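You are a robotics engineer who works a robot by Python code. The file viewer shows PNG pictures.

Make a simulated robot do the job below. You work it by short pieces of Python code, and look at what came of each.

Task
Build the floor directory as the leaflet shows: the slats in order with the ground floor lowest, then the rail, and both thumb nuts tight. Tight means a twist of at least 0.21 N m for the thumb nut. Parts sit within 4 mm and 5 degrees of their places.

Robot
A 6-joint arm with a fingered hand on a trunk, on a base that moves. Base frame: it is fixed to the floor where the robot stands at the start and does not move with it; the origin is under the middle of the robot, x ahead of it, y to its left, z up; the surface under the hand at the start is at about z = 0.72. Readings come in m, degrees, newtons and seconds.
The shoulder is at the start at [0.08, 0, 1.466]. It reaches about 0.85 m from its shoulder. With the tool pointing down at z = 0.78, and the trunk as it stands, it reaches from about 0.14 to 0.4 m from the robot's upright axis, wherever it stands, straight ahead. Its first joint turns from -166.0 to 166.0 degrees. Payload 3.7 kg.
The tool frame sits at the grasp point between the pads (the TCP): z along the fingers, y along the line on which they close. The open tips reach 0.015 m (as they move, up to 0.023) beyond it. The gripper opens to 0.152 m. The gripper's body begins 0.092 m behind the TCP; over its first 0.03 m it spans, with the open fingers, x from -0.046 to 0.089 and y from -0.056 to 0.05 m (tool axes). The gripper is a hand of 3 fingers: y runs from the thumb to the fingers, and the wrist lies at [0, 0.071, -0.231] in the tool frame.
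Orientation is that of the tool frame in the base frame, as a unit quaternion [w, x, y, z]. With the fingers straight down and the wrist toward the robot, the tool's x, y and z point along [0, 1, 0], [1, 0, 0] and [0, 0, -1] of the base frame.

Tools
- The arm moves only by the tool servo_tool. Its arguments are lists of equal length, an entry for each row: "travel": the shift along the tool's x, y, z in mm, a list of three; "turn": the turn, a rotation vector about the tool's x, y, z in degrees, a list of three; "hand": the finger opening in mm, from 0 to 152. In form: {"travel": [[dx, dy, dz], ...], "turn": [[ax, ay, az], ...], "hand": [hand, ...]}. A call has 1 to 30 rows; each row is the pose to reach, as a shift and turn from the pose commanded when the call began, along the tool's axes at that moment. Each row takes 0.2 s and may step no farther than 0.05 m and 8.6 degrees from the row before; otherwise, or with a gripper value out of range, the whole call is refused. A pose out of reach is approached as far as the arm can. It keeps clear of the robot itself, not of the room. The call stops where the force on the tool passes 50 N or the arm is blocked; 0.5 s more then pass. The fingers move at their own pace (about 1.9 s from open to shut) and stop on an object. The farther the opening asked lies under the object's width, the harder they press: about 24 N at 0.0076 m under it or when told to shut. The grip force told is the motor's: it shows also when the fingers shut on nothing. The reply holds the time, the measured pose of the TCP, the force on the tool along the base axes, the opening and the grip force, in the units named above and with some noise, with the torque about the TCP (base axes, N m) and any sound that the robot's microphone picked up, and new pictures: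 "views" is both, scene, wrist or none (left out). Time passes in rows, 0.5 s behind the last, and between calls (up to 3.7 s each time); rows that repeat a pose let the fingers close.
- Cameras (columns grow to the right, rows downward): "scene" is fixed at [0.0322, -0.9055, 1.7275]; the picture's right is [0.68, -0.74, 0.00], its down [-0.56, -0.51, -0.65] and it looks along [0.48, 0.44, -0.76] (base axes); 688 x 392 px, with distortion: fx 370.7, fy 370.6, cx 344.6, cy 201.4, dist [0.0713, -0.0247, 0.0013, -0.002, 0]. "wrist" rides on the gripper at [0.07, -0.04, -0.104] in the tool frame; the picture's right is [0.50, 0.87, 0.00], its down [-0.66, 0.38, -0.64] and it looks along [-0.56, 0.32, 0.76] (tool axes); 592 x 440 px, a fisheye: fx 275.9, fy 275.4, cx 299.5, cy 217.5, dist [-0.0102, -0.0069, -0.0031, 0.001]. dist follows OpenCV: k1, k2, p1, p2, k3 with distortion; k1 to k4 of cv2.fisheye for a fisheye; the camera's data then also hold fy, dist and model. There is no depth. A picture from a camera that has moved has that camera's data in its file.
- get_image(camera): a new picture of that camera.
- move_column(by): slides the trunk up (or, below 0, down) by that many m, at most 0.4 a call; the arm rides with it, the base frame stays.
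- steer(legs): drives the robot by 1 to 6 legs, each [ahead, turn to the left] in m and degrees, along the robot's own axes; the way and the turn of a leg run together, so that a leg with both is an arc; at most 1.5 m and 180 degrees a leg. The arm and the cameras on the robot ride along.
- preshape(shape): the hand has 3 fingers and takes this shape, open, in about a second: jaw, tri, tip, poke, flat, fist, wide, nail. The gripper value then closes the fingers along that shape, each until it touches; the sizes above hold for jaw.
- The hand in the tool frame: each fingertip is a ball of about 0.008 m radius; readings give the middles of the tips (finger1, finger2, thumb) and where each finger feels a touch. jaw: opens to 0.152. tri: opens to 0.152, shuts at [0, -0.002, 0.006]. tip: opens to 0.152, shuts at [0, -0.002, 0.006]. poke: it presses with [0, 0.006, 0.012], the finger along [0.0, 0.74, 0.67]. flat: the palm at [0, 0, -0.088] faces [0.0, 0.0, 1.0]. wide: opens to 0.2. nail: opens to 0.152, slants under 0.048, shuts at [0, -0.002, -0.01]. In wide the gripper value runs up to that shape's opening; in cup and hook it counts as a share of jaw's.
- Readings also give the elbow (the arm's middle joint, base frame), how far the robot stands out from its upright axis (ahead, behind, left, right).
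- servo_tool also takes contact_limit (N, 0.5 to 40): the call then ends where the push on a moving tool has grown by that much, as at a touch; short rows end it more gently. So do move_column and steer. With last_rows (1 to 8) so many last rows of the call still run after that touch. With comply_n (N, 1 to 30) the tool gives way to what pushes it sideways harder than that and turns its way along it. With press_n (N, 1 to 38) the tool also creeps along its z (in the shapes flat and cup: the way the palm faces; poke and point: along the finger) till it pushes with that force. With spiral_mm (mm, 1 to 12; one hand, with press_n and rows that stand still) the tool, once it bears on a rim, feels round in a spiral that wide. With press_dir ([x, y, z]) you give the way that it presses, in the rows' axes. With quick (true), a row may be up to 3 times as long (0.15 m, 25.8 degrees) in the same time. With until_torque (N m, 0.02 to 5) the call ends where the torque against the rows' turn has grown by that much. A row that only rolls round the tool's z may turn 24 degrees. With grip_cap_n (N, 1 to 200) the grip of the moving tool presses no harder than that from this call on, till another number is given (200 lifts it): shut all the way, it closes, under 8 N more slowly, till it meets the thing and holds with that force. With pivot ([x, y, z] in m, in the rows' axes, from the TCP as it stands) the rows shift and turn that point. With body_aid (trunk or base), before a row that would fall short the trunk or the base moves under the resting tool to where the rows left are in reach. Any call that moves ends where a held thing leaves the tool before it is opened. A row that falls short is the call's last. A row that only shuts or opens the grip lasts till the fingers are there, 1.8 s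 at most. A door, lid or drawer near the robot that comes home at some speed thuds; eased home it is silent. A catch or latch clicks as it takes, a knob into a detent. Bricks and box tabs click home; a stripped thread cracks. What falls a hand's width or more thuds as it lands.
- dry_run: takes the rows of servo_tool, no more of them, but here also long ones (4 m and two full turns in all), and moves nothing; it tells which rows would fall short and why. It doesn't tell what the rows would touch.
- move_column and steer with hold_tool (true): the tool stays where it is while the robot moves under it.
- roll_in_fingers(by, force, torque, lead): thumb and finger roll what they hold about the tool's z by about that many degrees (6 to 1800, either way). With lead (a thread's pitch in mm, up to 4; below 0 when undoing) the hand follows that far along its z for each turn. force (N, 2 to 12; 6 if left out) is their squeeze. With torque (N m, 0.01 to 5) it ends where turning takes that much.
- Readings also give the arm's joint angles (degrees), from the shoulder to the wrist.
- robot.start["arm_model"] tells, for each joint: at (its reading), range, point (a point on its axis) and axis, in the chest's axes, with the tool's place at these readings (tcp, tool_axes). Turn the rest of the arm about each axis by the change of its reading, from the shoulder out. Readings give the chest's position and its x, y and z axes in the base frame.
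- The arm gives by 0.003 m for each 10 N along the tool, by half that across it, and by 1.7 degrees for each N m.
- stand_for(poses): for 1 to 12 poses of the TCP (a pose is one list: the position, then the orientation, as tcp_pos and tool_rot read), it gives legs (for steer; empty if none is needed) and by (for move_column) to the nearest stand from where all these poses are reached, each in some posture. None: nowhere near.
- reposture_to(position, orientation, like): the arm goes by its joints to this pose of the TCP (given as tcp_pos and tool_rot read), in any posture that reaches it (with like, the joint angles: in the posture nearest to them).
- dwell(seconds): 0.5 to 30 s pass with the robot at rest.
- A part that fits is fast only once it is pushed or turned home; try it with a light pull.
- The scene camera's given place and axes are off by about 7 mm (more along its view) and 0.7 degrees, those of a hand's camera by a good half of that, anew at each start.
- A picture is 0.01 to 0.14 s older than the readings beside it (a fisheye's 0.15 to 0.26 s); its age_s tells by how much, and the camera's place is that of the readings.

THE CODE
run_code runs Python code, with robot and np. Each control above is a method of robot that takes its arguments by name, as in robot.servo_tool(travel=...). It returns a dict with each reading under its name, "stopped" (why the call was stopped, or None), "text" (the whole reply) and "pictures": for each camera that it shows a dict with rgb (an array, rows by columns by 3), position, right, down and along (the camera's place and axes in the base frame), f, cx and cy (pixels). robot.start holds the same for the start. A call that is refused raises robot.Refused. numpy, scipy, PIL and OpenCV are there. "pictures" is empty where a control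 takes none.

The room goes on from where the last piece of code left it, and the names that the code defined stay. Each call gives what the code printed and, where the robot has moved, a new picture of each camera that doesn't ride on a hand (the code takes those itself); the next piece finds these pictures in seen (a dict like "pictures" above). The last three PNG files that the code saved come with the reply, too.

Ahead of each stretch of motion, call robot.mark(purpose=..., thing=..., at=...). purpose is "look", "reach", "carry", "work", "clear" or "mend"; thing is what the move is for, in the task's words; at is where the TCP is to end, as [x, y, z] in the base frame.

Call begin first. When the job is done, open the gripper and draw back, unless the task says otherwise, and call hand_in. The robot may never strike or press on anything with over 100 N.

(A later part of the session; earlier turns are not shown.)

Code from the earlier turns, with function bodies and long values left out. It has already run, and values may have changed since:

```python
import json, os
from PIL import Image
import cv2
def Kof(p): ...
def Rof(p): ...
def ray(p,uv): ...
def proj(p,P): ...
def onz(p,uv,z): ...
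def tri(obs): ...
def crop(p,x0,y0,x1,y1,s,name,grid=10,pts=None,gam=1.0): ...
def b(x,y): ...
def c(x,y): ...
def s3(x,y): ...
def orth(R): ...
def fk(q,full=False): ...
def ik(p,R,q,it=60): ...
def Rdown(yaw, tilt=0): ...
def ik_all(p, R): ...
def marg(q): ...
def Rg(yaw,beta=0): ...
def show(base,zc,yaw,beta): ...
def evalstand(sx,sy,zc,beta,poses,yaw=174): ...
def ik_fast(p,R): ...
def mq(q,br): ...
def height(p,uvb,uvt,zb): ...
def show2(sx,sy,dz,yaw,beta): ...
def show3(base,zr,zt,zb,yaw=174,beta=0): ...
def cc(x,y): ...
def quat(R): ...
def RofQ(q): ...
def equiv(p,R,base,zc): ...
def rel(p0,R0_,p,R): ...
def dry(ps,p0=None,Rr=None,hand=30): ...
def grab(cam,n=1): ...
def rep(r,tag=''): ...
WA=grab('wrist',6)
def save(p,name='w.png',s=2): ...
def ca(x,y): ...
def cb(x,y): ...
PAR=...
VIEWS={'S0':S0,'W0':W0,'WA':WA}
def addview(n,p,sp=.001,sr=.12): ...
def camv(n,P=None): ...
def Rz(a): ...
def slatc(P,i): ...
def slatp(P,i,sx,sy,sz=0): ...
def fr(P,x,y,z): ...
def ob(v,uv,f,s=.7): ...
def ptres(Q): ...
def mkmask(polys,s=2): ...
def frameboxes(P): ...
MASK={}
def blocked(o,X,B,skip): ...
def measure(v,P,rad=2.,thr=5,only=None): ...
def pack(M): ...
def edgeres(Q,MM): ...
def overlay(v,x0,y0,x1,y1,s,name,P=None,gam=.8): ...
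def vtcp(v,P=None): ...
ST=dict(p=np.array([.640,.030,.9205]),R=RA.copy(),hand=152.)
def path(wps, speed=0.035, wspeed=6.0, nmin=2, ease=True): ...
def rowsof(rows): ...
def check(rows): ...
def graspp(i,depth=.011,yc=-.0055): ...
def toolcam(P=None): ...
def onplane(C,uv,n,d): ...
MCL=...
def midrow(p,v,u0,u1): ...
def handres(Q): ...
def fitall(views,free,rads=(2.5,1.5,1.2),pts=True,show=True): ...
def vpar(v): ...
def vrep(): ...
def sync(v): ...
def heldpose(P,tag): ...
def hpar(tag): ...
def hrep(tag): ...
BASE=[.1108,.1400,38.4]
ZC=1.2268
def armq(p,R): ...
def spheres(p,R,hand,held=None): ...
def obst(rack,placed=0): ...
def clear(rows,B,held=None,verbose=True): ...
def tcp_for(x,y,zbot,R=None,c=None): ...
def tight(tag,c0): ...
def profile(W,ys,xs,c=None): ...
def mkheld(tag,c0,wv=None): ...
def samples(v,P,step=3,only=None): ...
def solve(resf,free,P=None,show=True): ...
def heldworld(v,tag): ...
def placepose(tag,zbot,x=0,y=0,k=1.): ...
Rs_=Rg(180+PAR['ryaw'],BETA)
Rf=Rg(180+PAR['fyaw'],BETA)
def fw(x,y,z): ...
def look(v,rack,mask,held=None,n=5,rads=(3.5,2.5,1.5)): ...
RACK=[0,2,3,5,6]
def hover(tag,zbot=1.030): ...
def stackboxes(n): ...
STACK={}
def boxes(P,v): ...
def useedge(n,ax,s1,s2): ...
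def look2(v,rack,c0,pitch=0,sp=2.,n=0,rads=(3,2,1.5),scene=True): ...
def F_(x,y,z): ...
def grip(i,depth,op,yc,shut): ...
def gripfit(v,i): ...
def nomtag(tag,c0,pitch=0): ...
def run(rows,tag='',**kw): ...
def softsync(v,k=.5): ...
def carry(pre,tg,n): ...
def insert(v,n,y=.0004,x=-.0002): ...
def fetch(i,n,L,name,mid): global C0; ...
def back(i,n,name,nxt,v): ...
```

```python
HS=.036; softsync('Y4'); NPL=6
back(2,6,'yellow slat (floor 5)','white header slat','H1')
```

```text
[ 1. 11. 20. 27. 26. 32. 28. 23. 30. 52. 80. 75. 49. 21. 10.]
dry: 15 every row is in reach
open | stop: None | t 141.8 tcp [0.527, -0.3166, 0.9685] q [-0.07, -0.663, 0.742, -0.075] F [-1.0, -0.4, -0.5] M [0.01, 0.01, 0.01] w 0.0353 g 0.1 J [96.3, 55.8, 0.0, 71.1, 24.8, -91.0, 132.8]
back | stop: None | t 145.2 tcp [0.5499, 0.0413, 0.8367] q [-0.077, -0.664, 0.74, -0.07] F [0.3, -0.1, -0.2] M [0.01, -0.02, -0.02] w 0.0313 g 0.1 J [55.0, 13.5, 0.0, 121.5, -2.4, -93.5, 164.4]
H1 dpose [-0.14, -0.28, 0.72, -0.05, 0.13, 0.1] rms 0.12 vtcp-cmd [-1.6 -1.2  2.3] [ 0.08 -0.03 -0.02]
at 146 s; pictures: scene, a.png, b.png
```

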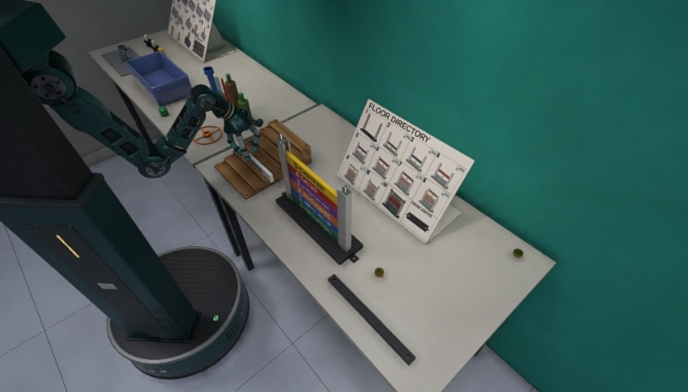

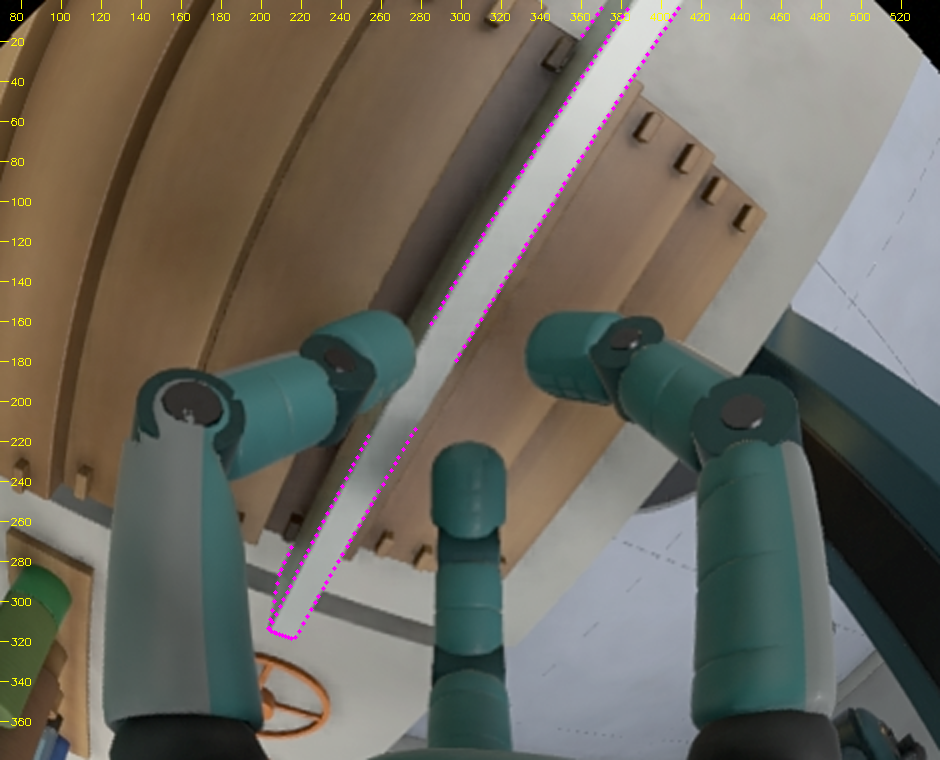

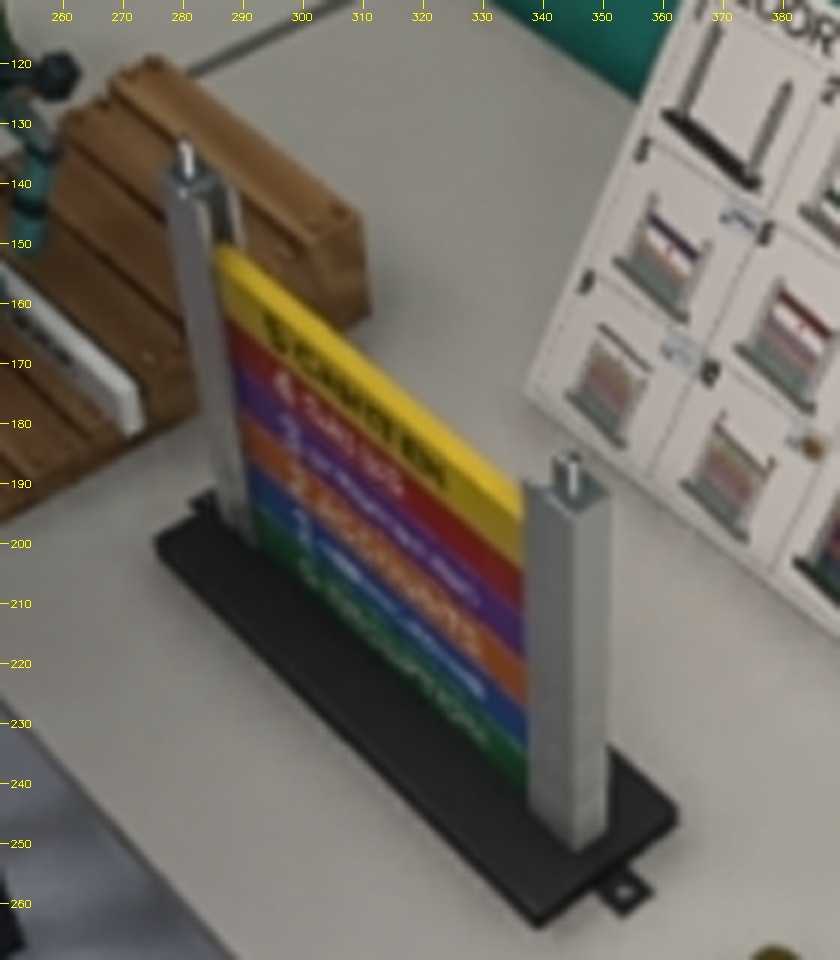

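```python
softsync('H1',.7); cH=grip(2,.010,32,-.0075,11); print(cH)
W=grab('wrist',5); addview('H2',W,sp=.0012,sr=.2); RACK.remove(2)
p,R=vtcp('H2'); print('by reading',R.T@(slatc(PAR,2)-[0,0,PAR['h']/2]-p))
def sbs(ps,box,s,name):
    ims=[]
    for p in ps: crop(p,*box,s,'tmp.png',gam=.7); ims.append(np.array(Image.open('tmp.png')))
    os.remove('tmp.png'); Image.fromarray(np.hstack(ims)).save(name)
sbs([VIEWS['R2'],VIEWS['Y2'],W],(190,265,250,365),7,'a.png'); sbs([VIEWS['R2'],VIEWS['Y2'],W],(345,0,445,90),4,'b.png')
```

```text
down | stop: None | t 147.4 tcp [0.551, 0.0432, 0.8059] q [-0.077, -0.664, 0.74, -0.07] F [0.2, 0.7, 0.2] M [0.0, -0.01, -0.01] w 0.0313 g 0.2 J [54.5, 10.7, 0.0, 117.7, -2.6, -86.9, 165.1]
close | stop: None | t 149.1 tcp [0.5511, 0.0432, 0.8058] q [-0.076, -0.664, 0.741, -0.07] F [0.2, 0.5, -0.3] M [-0.03, 0.0, 0.01] w 0.0161 g 16.3 J [54.5, 10.7, 0.0, 117.7, -2.6, -86.9, 165.0]
[[0.0072, 0.0036, 0.0022], [-0.0074, 0.0037, 0.0023], [0.0001, -0.0192, 0.0065]] [[0.0068, -0.0012, 0.0066], [-0.0074, -0.0007, 0.006], [0.0003, -0.0142, 0.0069]]
[-0.0016 -0.0075  0.0135]
by reading [-0.0009 -0.0083  0.0137]
at 149 s; pictures: scene, a.png, b.png
```

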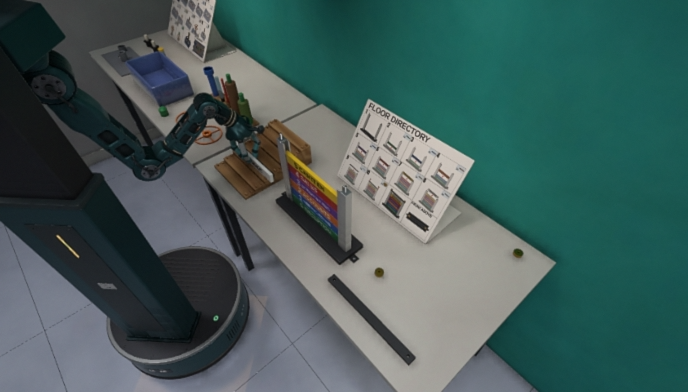

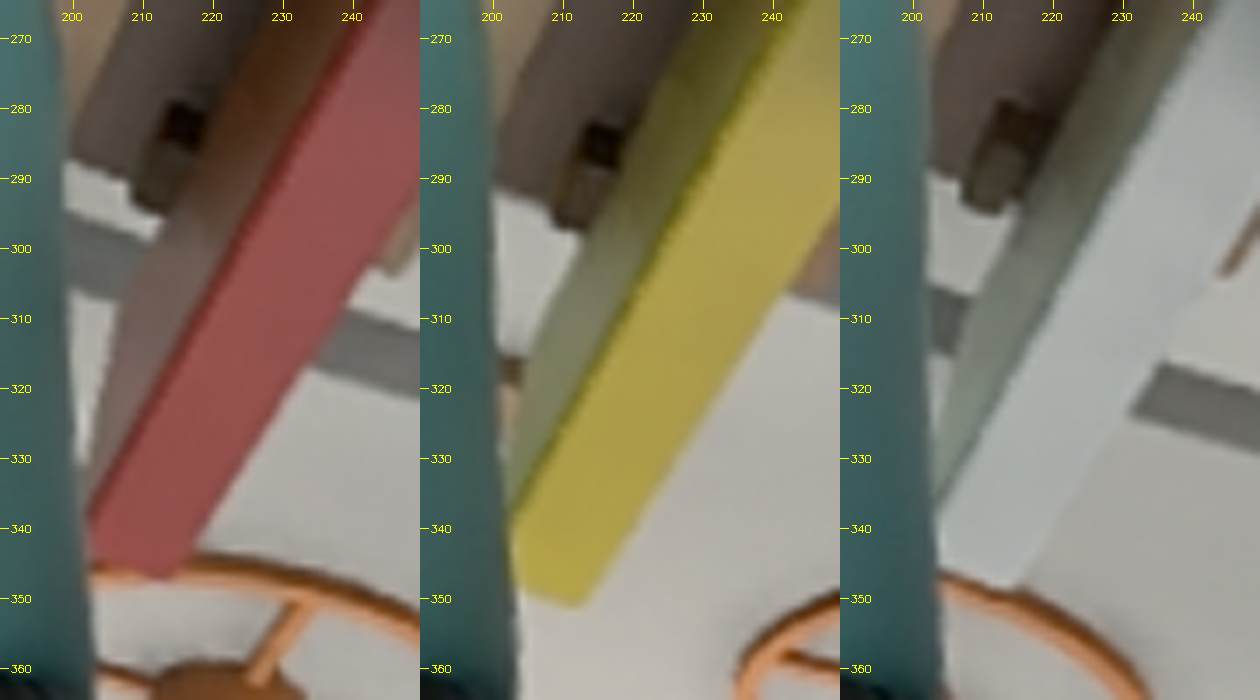

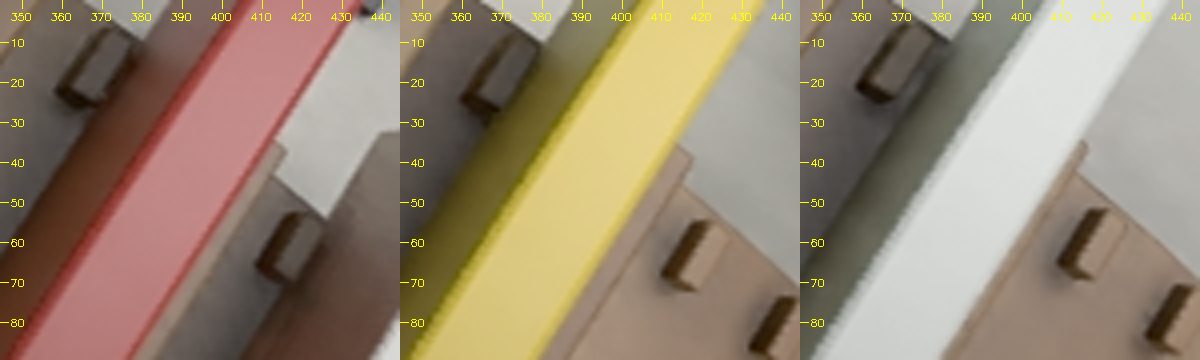

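```python
C0=np.array([-.0002,-.0077,.0138]); tg=nomtag('nom',C0,.2); PAR['nom_h4']=.4; pg=ST['p'].copy()
rows=carry([(pg+[0,0,.012],Rs_,11),(pg+[0,0,.045],Rs_,11),(tcp_for(.04,.31,.88),Rf,11),(tcp_for(.073,.24,.938),Rf,11)],tg,6)
robot.mark(purpose='carry',thing='white header slat',at=placepose(tg,PAR['zb']+6*HS)[0].tolist())
r=run(rows,'carry'); print(r['fingertips'],r.get('touch')); robot.dwell(seconds=.5)
look2('H3',RACK,C0,pitch=.3,sp=.4,n=6); overlay('H3',130,0,480,380,3,'a.png',gam=1.5); overlay('SH3',300,150,370,210,14,'b.png',gam=1.2)
```

```text
clr [ 1. 21. 43. 43. 35. 37. 49. 42. 33. 31. 30. 29. 38. 27. 11. 11. 10.  8.  8.  8.]
dry: 20 every row is in reach
carry | stop: None | t 153.6 tcp [0.53, -0.3128, 1.0554] q [-0.075, -0.663, 0.741, -0.071] F [0.0, -0.2, -1.5] M [-0.04, -0.01, 0.0] w 0.0172 g 20.4 J [95.5, 65.7, 0.0, 70.1, 24.0, -99.4, 136.7]
[[0.008, 0.0043, 0.0035], [-0.0085, 0.0048, 0.002], [-0.0002, -0.0182, 0.0054]] [[0.0084, -0.0011, 0.006], [-0.0077, -0.0016, 0.0065], [0.0001, -0.0133, 0.0068]]
H3 dpose [1.01, 1.07, 0.48, -0.11, 0.06, 0.08] rms 0.18 vtcp-cmd [ 1.1  0.1 -0.3] [-0.11 -0.31 -0.15]
H3s held [ 0.42 -7.33 13.12  1.42  0.96 -0.25]
L bottom [   0.8  130.7 1027.9] top [   1.2  129.8 1063.2]
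R bottom [   0.2 -128.1 1021. ] top [   0.7 -129.  1056.3]
rot [ 1.53  0.7  -0.12]
at 154 s; pictures: scene, a.png, b.png
```

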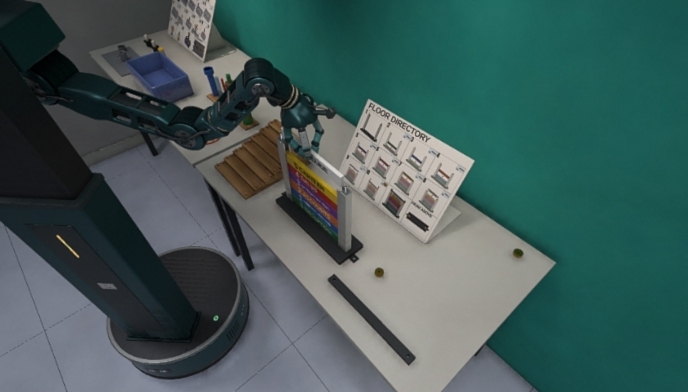

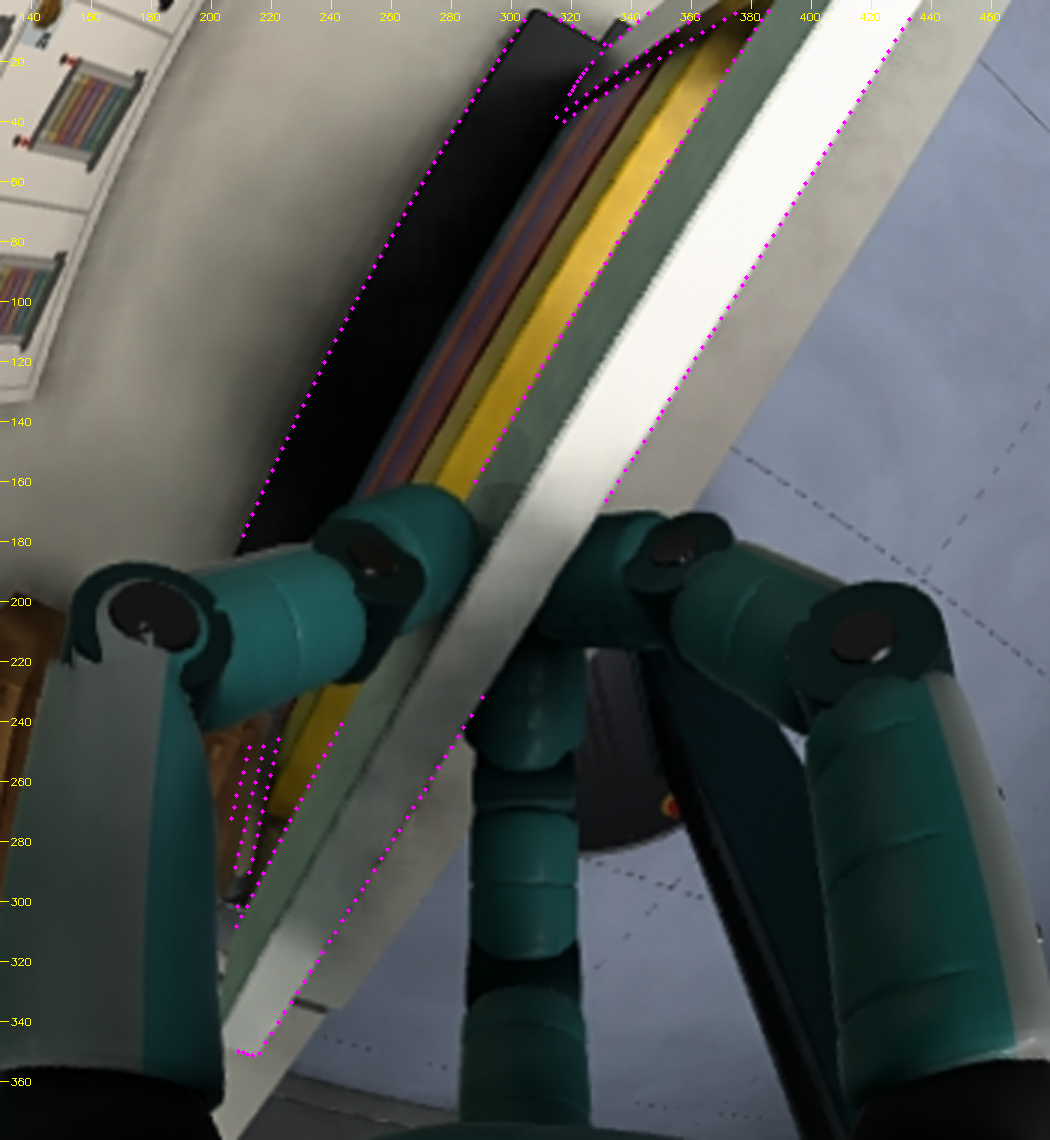

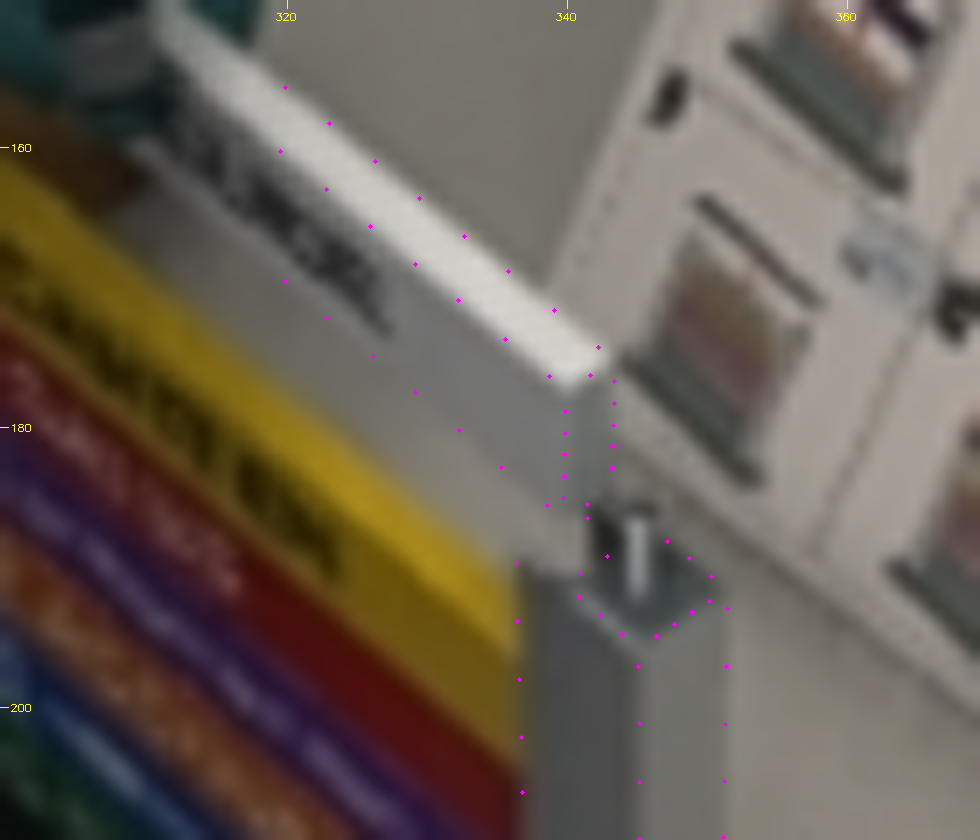

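```python
PAR['H3s_h3']=1.15
r=insert('H3',6,y=.0004,x=-.0003)
look2('H4',RACK,heldpose(PAR,'H3s')[0],pitch=1.1,sp=.3,n=6,scene=False); save(VIEWS['H4']); crop(grab('scene',4),250,110,390,270,6,'b.png')
```

```text
enter | stop: None | t 156.0 tcp [0.528, -0.3153, 1.0249] q [-0.08, -0.661, 0.741, -0.086] F [0.3, -0.1, -1.1] M [-0.03, 0.01, -0.02] w 0.0172 g 19.8 J [95.6, 61.0, 0.0, 73.4, 23.7, -96.8, 135.3]
slide | stop: None | t 157.1 tcp [0.5273, -0.3146, 1.0092] q [-0.08, -0.662, 0.74, -0.085] F [0.5, -0.7, -1.6] M [0.02, 0.03, -0.01] w 0.0174 g 20.3 J [95.6, 58.9, 0.0, 73.8, 23.6, -95.2, 134.5]
seat | stop: stopped in row 5: the force on the tool changed by as much as was asked; the commanded pose now lies on the row's line, as far along as the tool got | t 158.6 tcp [0.528, -0.3141, 1.0059] q [-0.079, -0.662, 0.74, -0.086] F [0.4, 0.0, 1.0] M [0.0, 0.04, 0.04] w 0.0174 g 19.6 J [95.6, 58.6, 0.0, 73.9, 23.6, -94.9, 134.5]
bottom z by reading 0.9757684687724023 expected 0.9747023123089048
H4 dpose [-0.65, -0.29, 0.99, -0.09, 0.26, -0.07] rms 0.2 vtcp-cmd [ 1.4 -0.2 -0.3] [-0.26  0.12 -0.12]
H4s held [-0.1  -7.45 12.58  1.47  1.22 -0.21]
L bottom [  0.6 131.7 975.8] top [   0.8  131.7 1011.1]
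R bottom [   0.5 -127.2  975.8] top [   0.6 -127.2 1011.1]
rot [-0.01  0.19 -0.03]
at 159 s; pictures: scene, w.png, b.png
```

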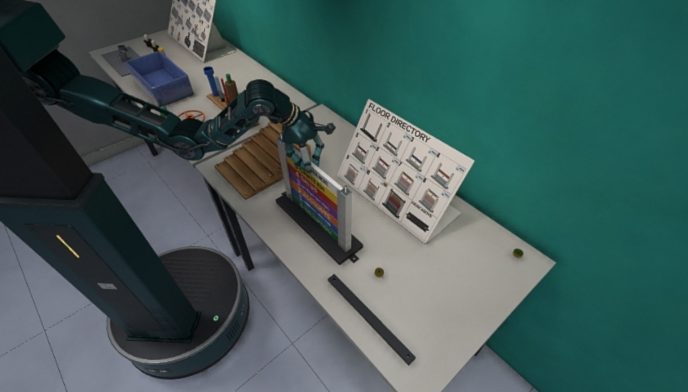

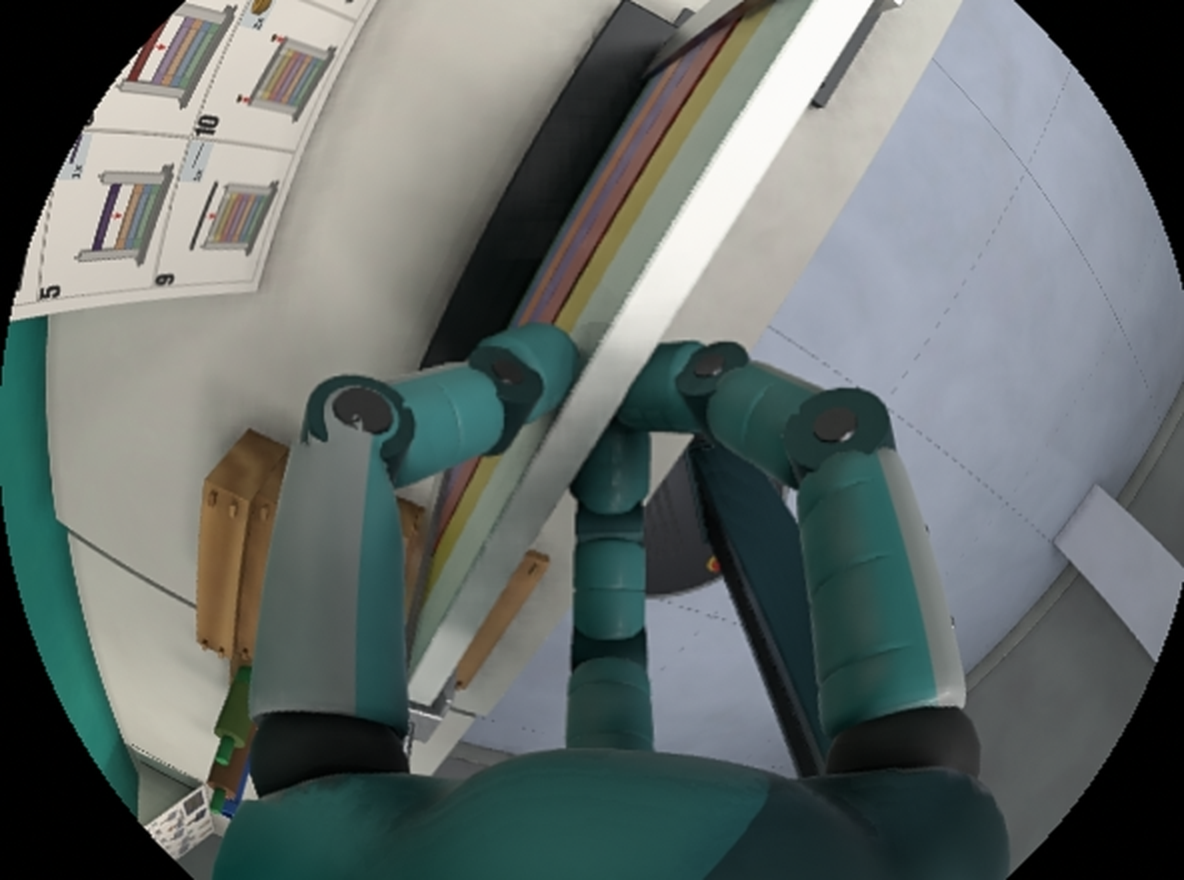

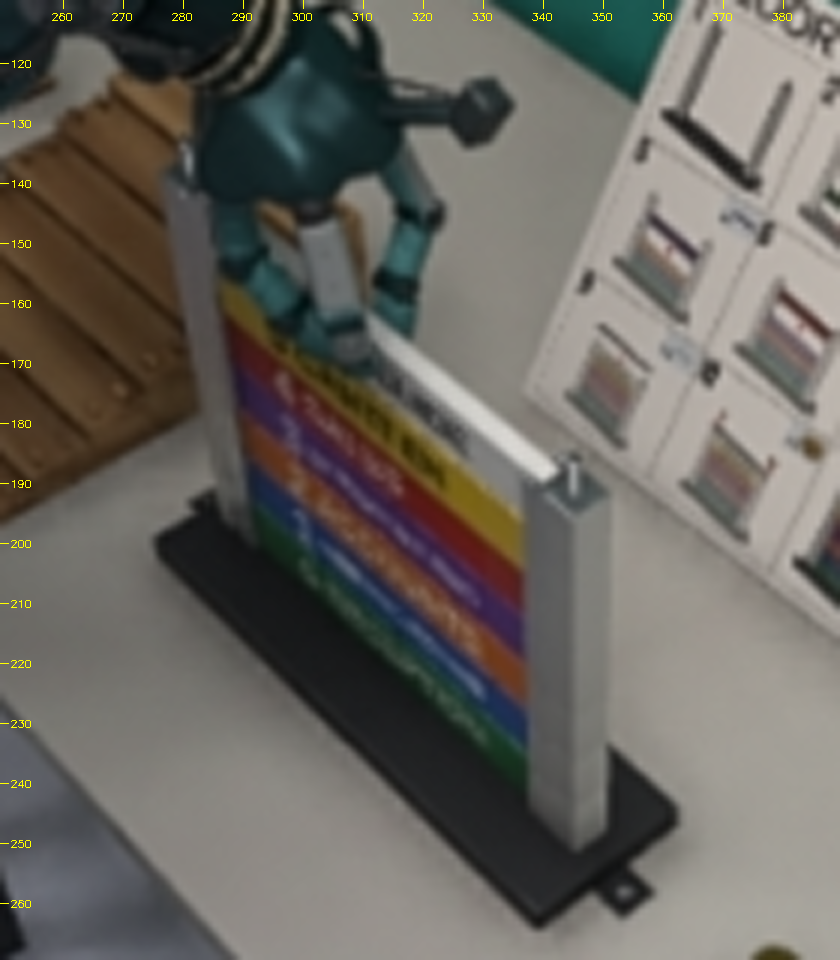

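```python
SC=camv('S0'); zT=PAR['ztab']
def sb(x,y): return (315+x/8-.5,255+y/8-.5)
h1=onz(SC,sb(154,197),zT+.008)[0]; h2=onz(SC,sb(745,807),zT+.008)[0]; print(h1,h2,np.linalg.norm(h1-h2))
print(onz(SC,[sb(153,153),sb(101,196),sb(805,820),sb(749,876)],zT+.008))
print('hole tri',tri([(SC,sb(154,197)),(camv('WA'),cb(1070,418)),(camv('W6'),(130+1185/3-.5,84/3-.5)),(camv('B7'),(130+1115/3-.5,95/3-.5)),(camv('O4'),(940/2-.25,58/2-.25)),(camv('P4'),(906/2-.25,61/2-.25))]))
print('nut1',tri([(SC,sb(514,133)),(camv('WA'),cb(1063,81))]),'nut2',onz(SC,(495+378/16-.5,235+280/16-.5),zT+.012))
c_=(h1+h2)/2; d=h1-h2
PAR.update(ax=c_[0],ay=c_[1],ayaw=float(np.degrees(np.arctan2(-d[0],d[1]))),al=.156,aw=.014,at=.008)
RAILV=set(['S0','WA','WB','W6','B7','O4','P4','R4'])
_boxes2=boxes
def boxes(P,v):
    B=_boxes2(P,v)
    if v in RAILV or v is None and RAILDOWN: B['rail']=(np.array([P['ax'],P['ay'],P['ztab']+P['at']/2]),Rz(P['ayaw']),np.array([P['aw'],P['al'],P['at']/2]))
    return B
RAILDOWN=True
mfull=mkmask([]); cv2.circle(mfull,(298,218),296,1,-1)
old={v:MASK[v] for v in RAILV}
for v in RAILV:
    if v[0]!='S': MASK[v]=mfull
for rad in(3,2,1.5,1.2):
    M={}
    for v in RAILV:
        m=measure(v,PAR,rad=rad if v[0]!='S' else min(rad,1.5),only=lambda n:n=='rail')
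        if m: M[v]=pack(m)
    solve(lambda Q:edgeres(Q,M),['ax','ay','ayaw','al','aw','at'],show=rad==1.2)
overlay('B7',460,0,550,70,10,'a.png'); overlay('S0',315,255,435,375,8,'b.png'); crop(WA,485,0,545,75,12,'c.png',grid=5)
```

```text
[ 0.4201 -0.5069  0.7472] [ 0.3895 -0.7924  0.7472] 0.2872168412866732
[[ 0.4331 -0.494   0.7472]
 [ 0.4074 -0.4922  0.7472]
 [ 0.399  -0.8086  0.7472]
 [ 0.3735 -0.8053  0.7472]]
hole tri (array([ 0.4184, -0.5082,  0.7507]), [array([-0.1,  0. ]), array([0.1, 0.2]), array([0.2, 0.1]), array([ 0.5, -0.1]), array([ 0.2, -0. ]), array([-1.4, -0.3])])
nut1 (array([ 0.5261, -0.5901,  0.754 ]), [array([ 0.1, -0. ]), array([-0. ,  0.1])]) nut2 [[ 0.8665 -0.86    0.7512]]
rms 0.95 470 ax 0.4034±0.0001; ay -0.6512±0.0002; ayaw -6.4432±0.0682; al 0.1582±0.0002; aw 0.0147±0.0001; at 0.0099±0.0002
at 159 s; pictures: a.png, b.png, c.png
```

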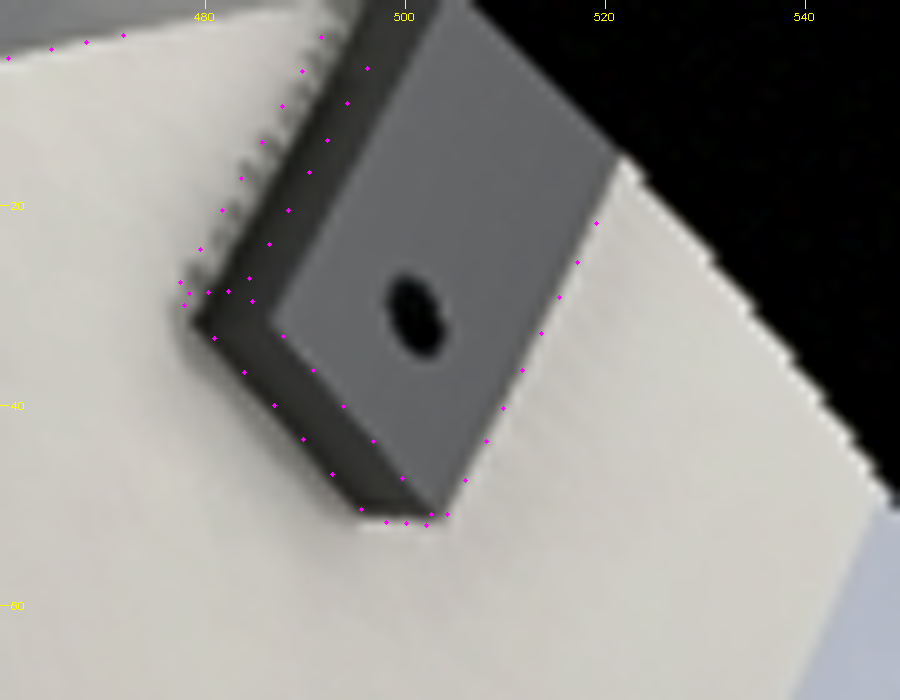

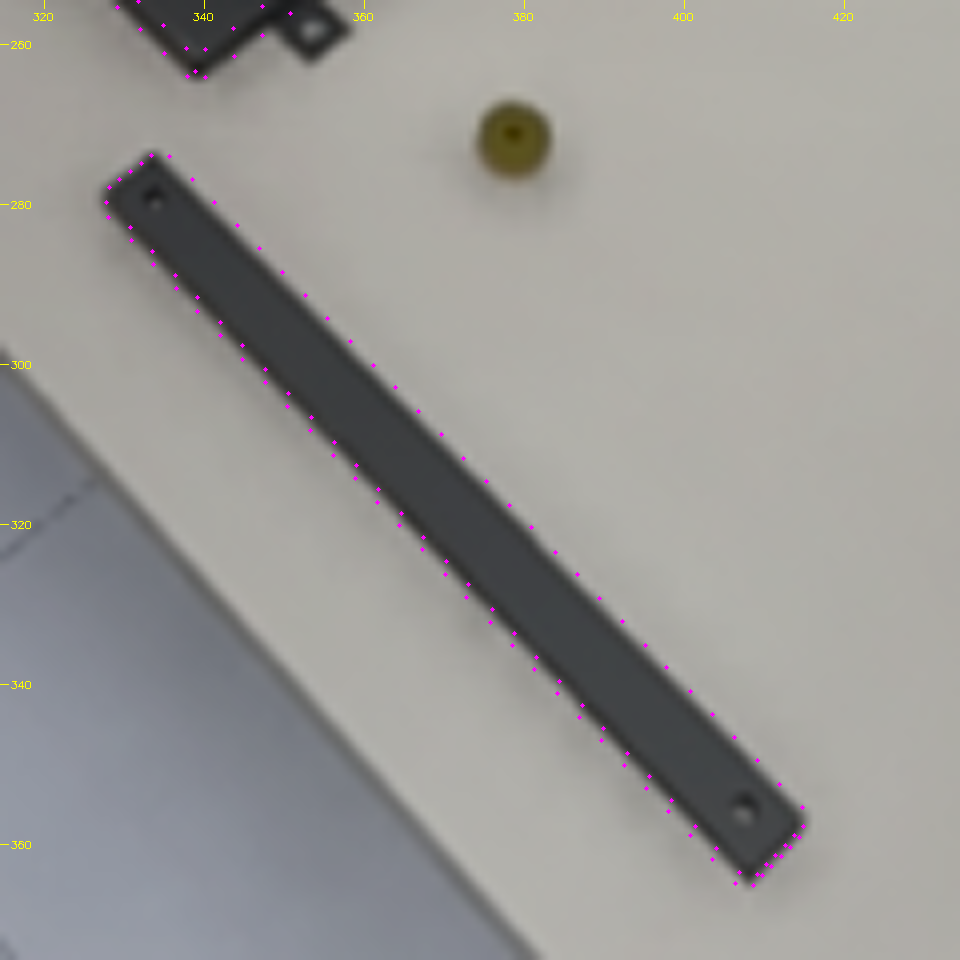

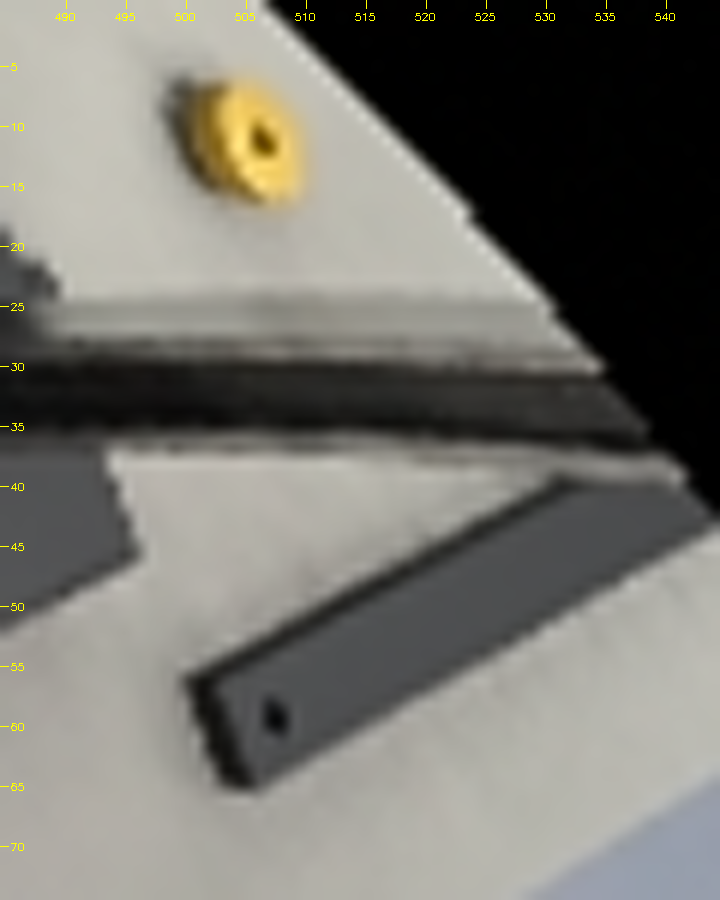

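```python
PAR.update(aw=.013,at=.010,ax=.4028,al=.1575)
for rad in(1.5,1.2,1.0):
    M={}
    for v in RAILV:
        m=measure(v,PAR,rad=rad,thr=20,only=lambda n:n=='rail')
        if m: M[v]=pack(m)
    solve(lambda Q:edgeres(Q,M),['ax','ay','ayaw','al','aw','at'],show=rad==1.0)
for v in RAILV: MASK[v]=old[v]
overlay('S0',315,255,435,375,8,'b.png'); crop(grab('scene',4),90,230,270,392,6,'a.png',gam=.6)
posesR={'rail':[.403,-.651,.745],'up':[.41,-.63,.85],'mid':[.43,-.47,1.0],'top':[.536,-.32,1.06],'set':[.536,-.32,1.018]}
R=Rg(173.6,0); best=[]
for sx in np.arange(0.04,0.24,0.02):
  for sy in np.arange(-0.26,0.0,0.01):
    for zc in np.arange(1.12,1.48,0.01):
        Mq=[mq(ik_fast(np.array(p)-[sx-.08,sy,zc],R),1) for p in posesR.values()]
        best.append((min(Mq),sx,sy,zc,*Mq))
best.sort(reverse=True)
for b_ in best[:8]: print(np.round(b_,3))
```

```text
rms 0.79 480 ax 0.4028±0.0001; ay -0.6509±0.0002; ayaw -6.1988±0.0593; al 0.1585±0.0002; aw 0.0129±0.0000; at 0.0111±0.0001
[-1.428  0.22  -0.22   1.39   1.19  25.396  6.019 -1.428  0.468]
[-1.897  0.18  -0.21   1.37  -1.189 24.068  5.757 -1.897 -0.314]
[-2.026  0.22  -0.23   1.4    1.168 25.69   8.04  -2.026 -0.441]
[-2.094  0.16  -0.2    1.35  -1.082 23.339  4.136 -2.094 -0.397]
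[-2.186  0.2   -0.22   1.38   3.092 25.556  5.775 -2.186 -0.56 ]
[-2.337  0.14  -0.2    1.34  -1.008 22.909  4.225 -2.337 -1.013]
[-2.415  0.16  -0.21   1.36  -0.058 23.866  5.65  -2.415 -1.059]
[-2.438  0.18  -0.22   1.38  -0.655 24.478  7.508 -2.438 -1.083]
at 159 s; pictures: b.png, a.png
```

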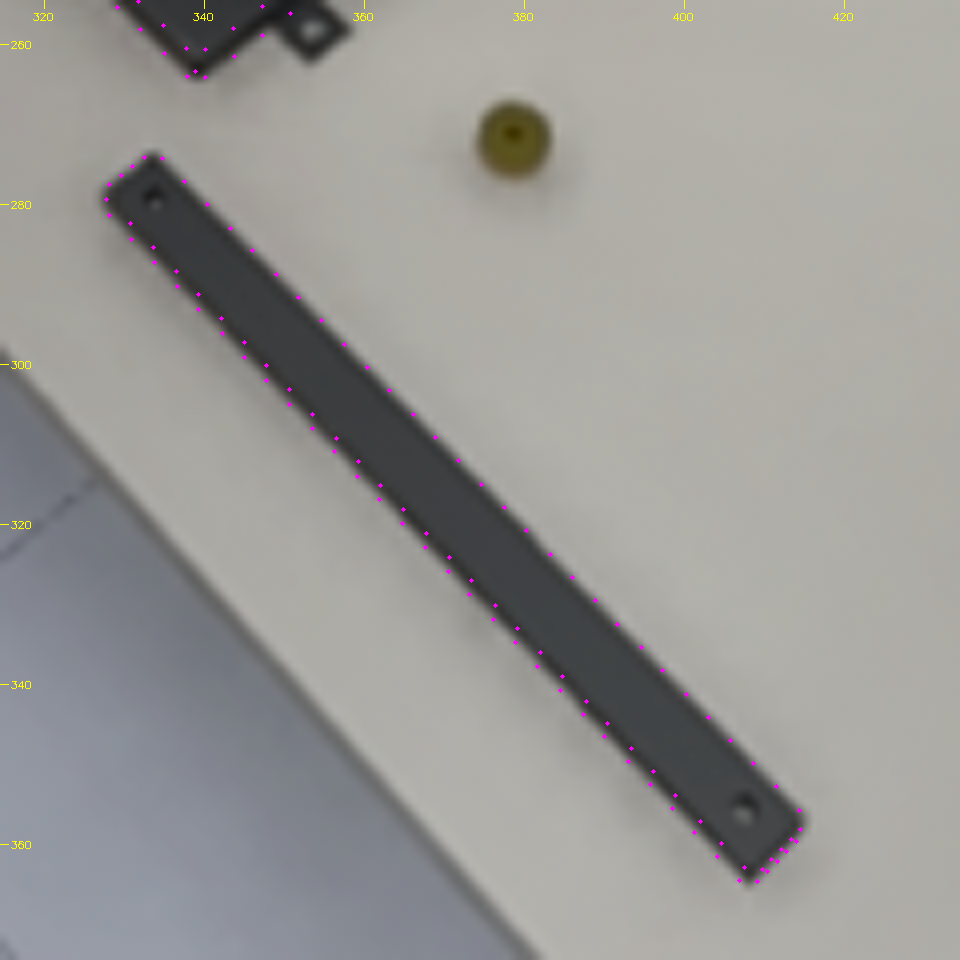

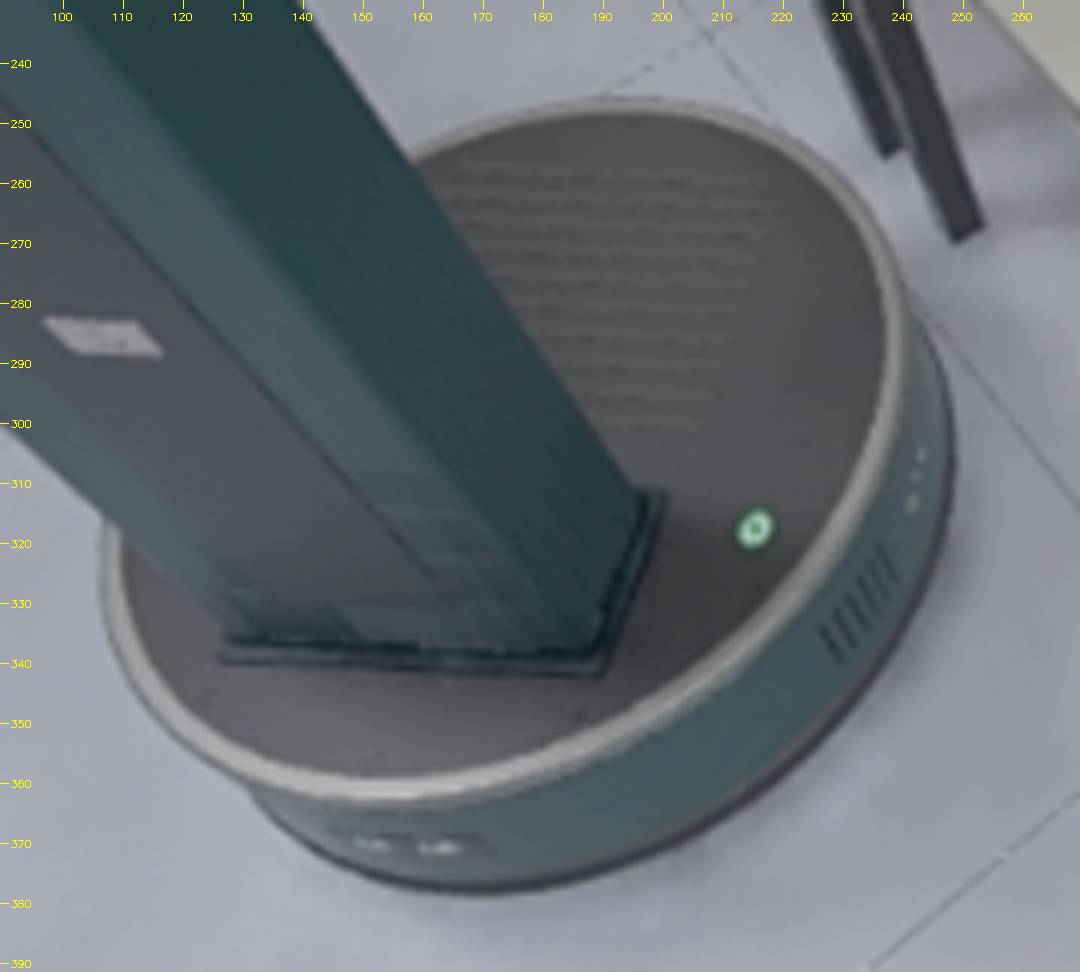

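```python
softsync('H4'); NPL=7
def arc(b,s,th):
    t=np.radians(th); ch=s if abs(t)<1e-6 else s*np.sin(t/2)/(t/2); a=np.radians(b[2])+t/2
    return [b[0]+ch*np.cos(a),b[1]+ch*np.sin(a),b[2]+th]
def qat(p,R,b,zc):
    Rb=Rz(b[2]); q=ik_fast(Rb.T@(np.array(p)-[b[0],b[1],zc]),Rb.T@R); return None if q is None else q.round(0)[[0,1,3,4,5,6]]
Ra=Rg(180+PAR['ayaw'],0); H=np.array([.37,-.345,.89])
for s in np.linspace(0,1,5): b_=arc(BASE,-.045*s,-113*s); print(np.round(b_,3),qat(H,Ra,b_,ZC))
b1=arc(b_,.255,0); print(b1)
for k,p in posesR.items(): print(k,qat(p,Ra,b1,ZC),qat(p,Ra,b1,1.43))
p0=ST['p'].copy(); R0_=ST['R'].copy()
wps=[(p0+[0,0,.035],R0_,34),(F_(-.06,0,1.04),Rg(173.6,8),34),(F_(-.125,-.02,.98),Rg(173.7,3),34),(H,Ra,34)]
h=ST['hand']; ST['hand']=34; rows=path(wps,speed=.035); clear(rows,obst([],7)); check(rows); ST['hand']=h
```

```text
[ 0.111  0.14  38.4  ] [115.  52.  63.  38. -97. 121.]
[ 0.101  0.135 10.15 ] [  86.   44.   79.   38. -104.  126.]
[  0.09    0.136 -18.1  ] [  55.   39.   90.   38. -107.  131.]
[  0.08    0.142 -46.35 ] [  22.   37.   94.   36. -106.  136.]
[  0.075   0.152 -74.6  ] [ -11.   38.   92.   34. -103.  139.]
[np.float64(0.14234646943834156), np.float64(-0.09402203847667998), np.float64(-74.6)]
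rail [ -4.  38.  59.  36. -79. 115.] None
up [ -6.  38.  81.  35. -97. 129.] [ -6.  39.  34.  41. -60. 101.]
mid [ -19.   40.  124.   39. -129.  165.] [-19.  14. 111.  30. -96. 141.]
top [ -50.   49.  127.   18. -137.  178.] [ -50.   18.  122.   12. -101.  168.]
set [ -50.   42.  128.   16. -131.  176.] [-50.  13. 117.  12. -92. 166.]
[ 0.529 -0.314  1.021] clr 3 ('finger', 'stack') [ 95.  60.  74.  24. -96. 135.]
[ 0.527 -0.314  1.041] clr 12 ('finger', 'stack') [ 96.  63.  73.  24. -98. 136.]
[ 0.492 -0.314  1.04 ] clr 20 ('finger', 'stack') [ 100.   62.   75.   28. -103.  137.]
[ 0.46  -0.314  1.035] clr 31 ('finger', 'stack') [ 103.   61.   77.   31. -107.  137.]
[ 0.434 -0.319  1.013] clr 47 ('finger', 'stack') [ 107.   59.   77.   34. -107.  135.]
[ 0.413 -0.325  0.985] clr 53 ('finger', 'stack') [ 109.   56.   75.   36. -106.  132.]
[ 0.396 -0.331  0.959] clr 60 ('finger', 'stack') [ 111.   54.   73.   37. -104.  129.]
[ 0.382 -0.337  0.93 ] clr 73 ('finger', 'stack') [ 113.   53.   70.   37. -102.  126.]
[ 0.373 -0.343  0.901] clr 82 ('cam', 'wallFR') [115.  52.  65.  38. -99. 122.]
[ 0.37  -0.345  0.89 ] clr 86 ('cam', 'wallFR') [115.  52.  63.  38. -97. 121.]
dry: 10 every row is in reach
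at 159 s; pictures: scene
```

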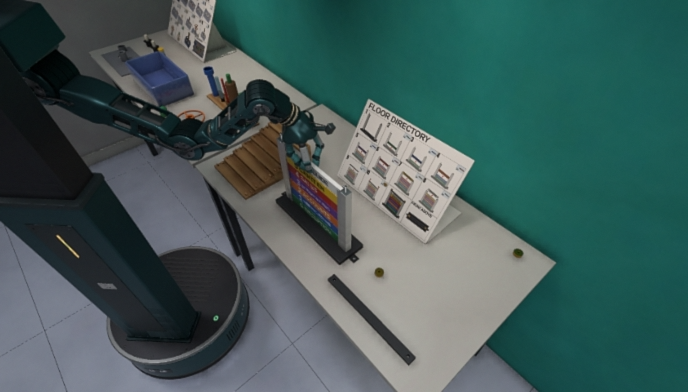

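```python
robot.mark(purpose='clear',thing='white header slat',at=(p0+[0,0,.038]).tolist())
r=run([(p0,R0_,34)],'open')
r=run([(p0+[0,0,z],R0_,34) for z in(.012,.028,.038,.038)],'up')
STACK['T1']=7; look('T1',[],MCL); crop(VIEWS['T1'],185,290,245,365,14,'a.png',grid=5,pts=proj(camv('T1'),[fr(PAR,0,.143,PAR['sz']),fr(PAR,0,.143,PAR['zt'])])); overlay('T1',130,0,480,380,3,'b.png')
```

```text
open | stop: None | t 159.8 tcp [0.5298, -0.3124, 1.0061] q [-0.08, -0.662, 0.74, -0.085] F [-0.1, -0.1, -0.4] M [0.02, -0.03, 0.0] w 0.0341 g 0.0 J [95.5, 58.5, 0.0, 73.9, 23.5, -94.9, 134.6]
up | stop: None | t 160.8 tcp [0.5291, -0.3149, 1.0459] q [-0.08, -0.662, 0.741, -0.085] F [1.1, 0.6, -0.4] M [0.0, 0.0, -0.01] w 0.0341 g 0.1 J [95.5, 63.2, 0.0, 73.0, 23.7, -98.3, 136.0]
T1 dpose [-0.93, -0.39, 2.56, -0.05, 0.23, 0.02] rms 0.31 vtcp-cmd [ 1.3 -0.8 -1.2] [-0.09  0.13 -0.02]
at 161 s; pictures: scene, a.png, b.png
```

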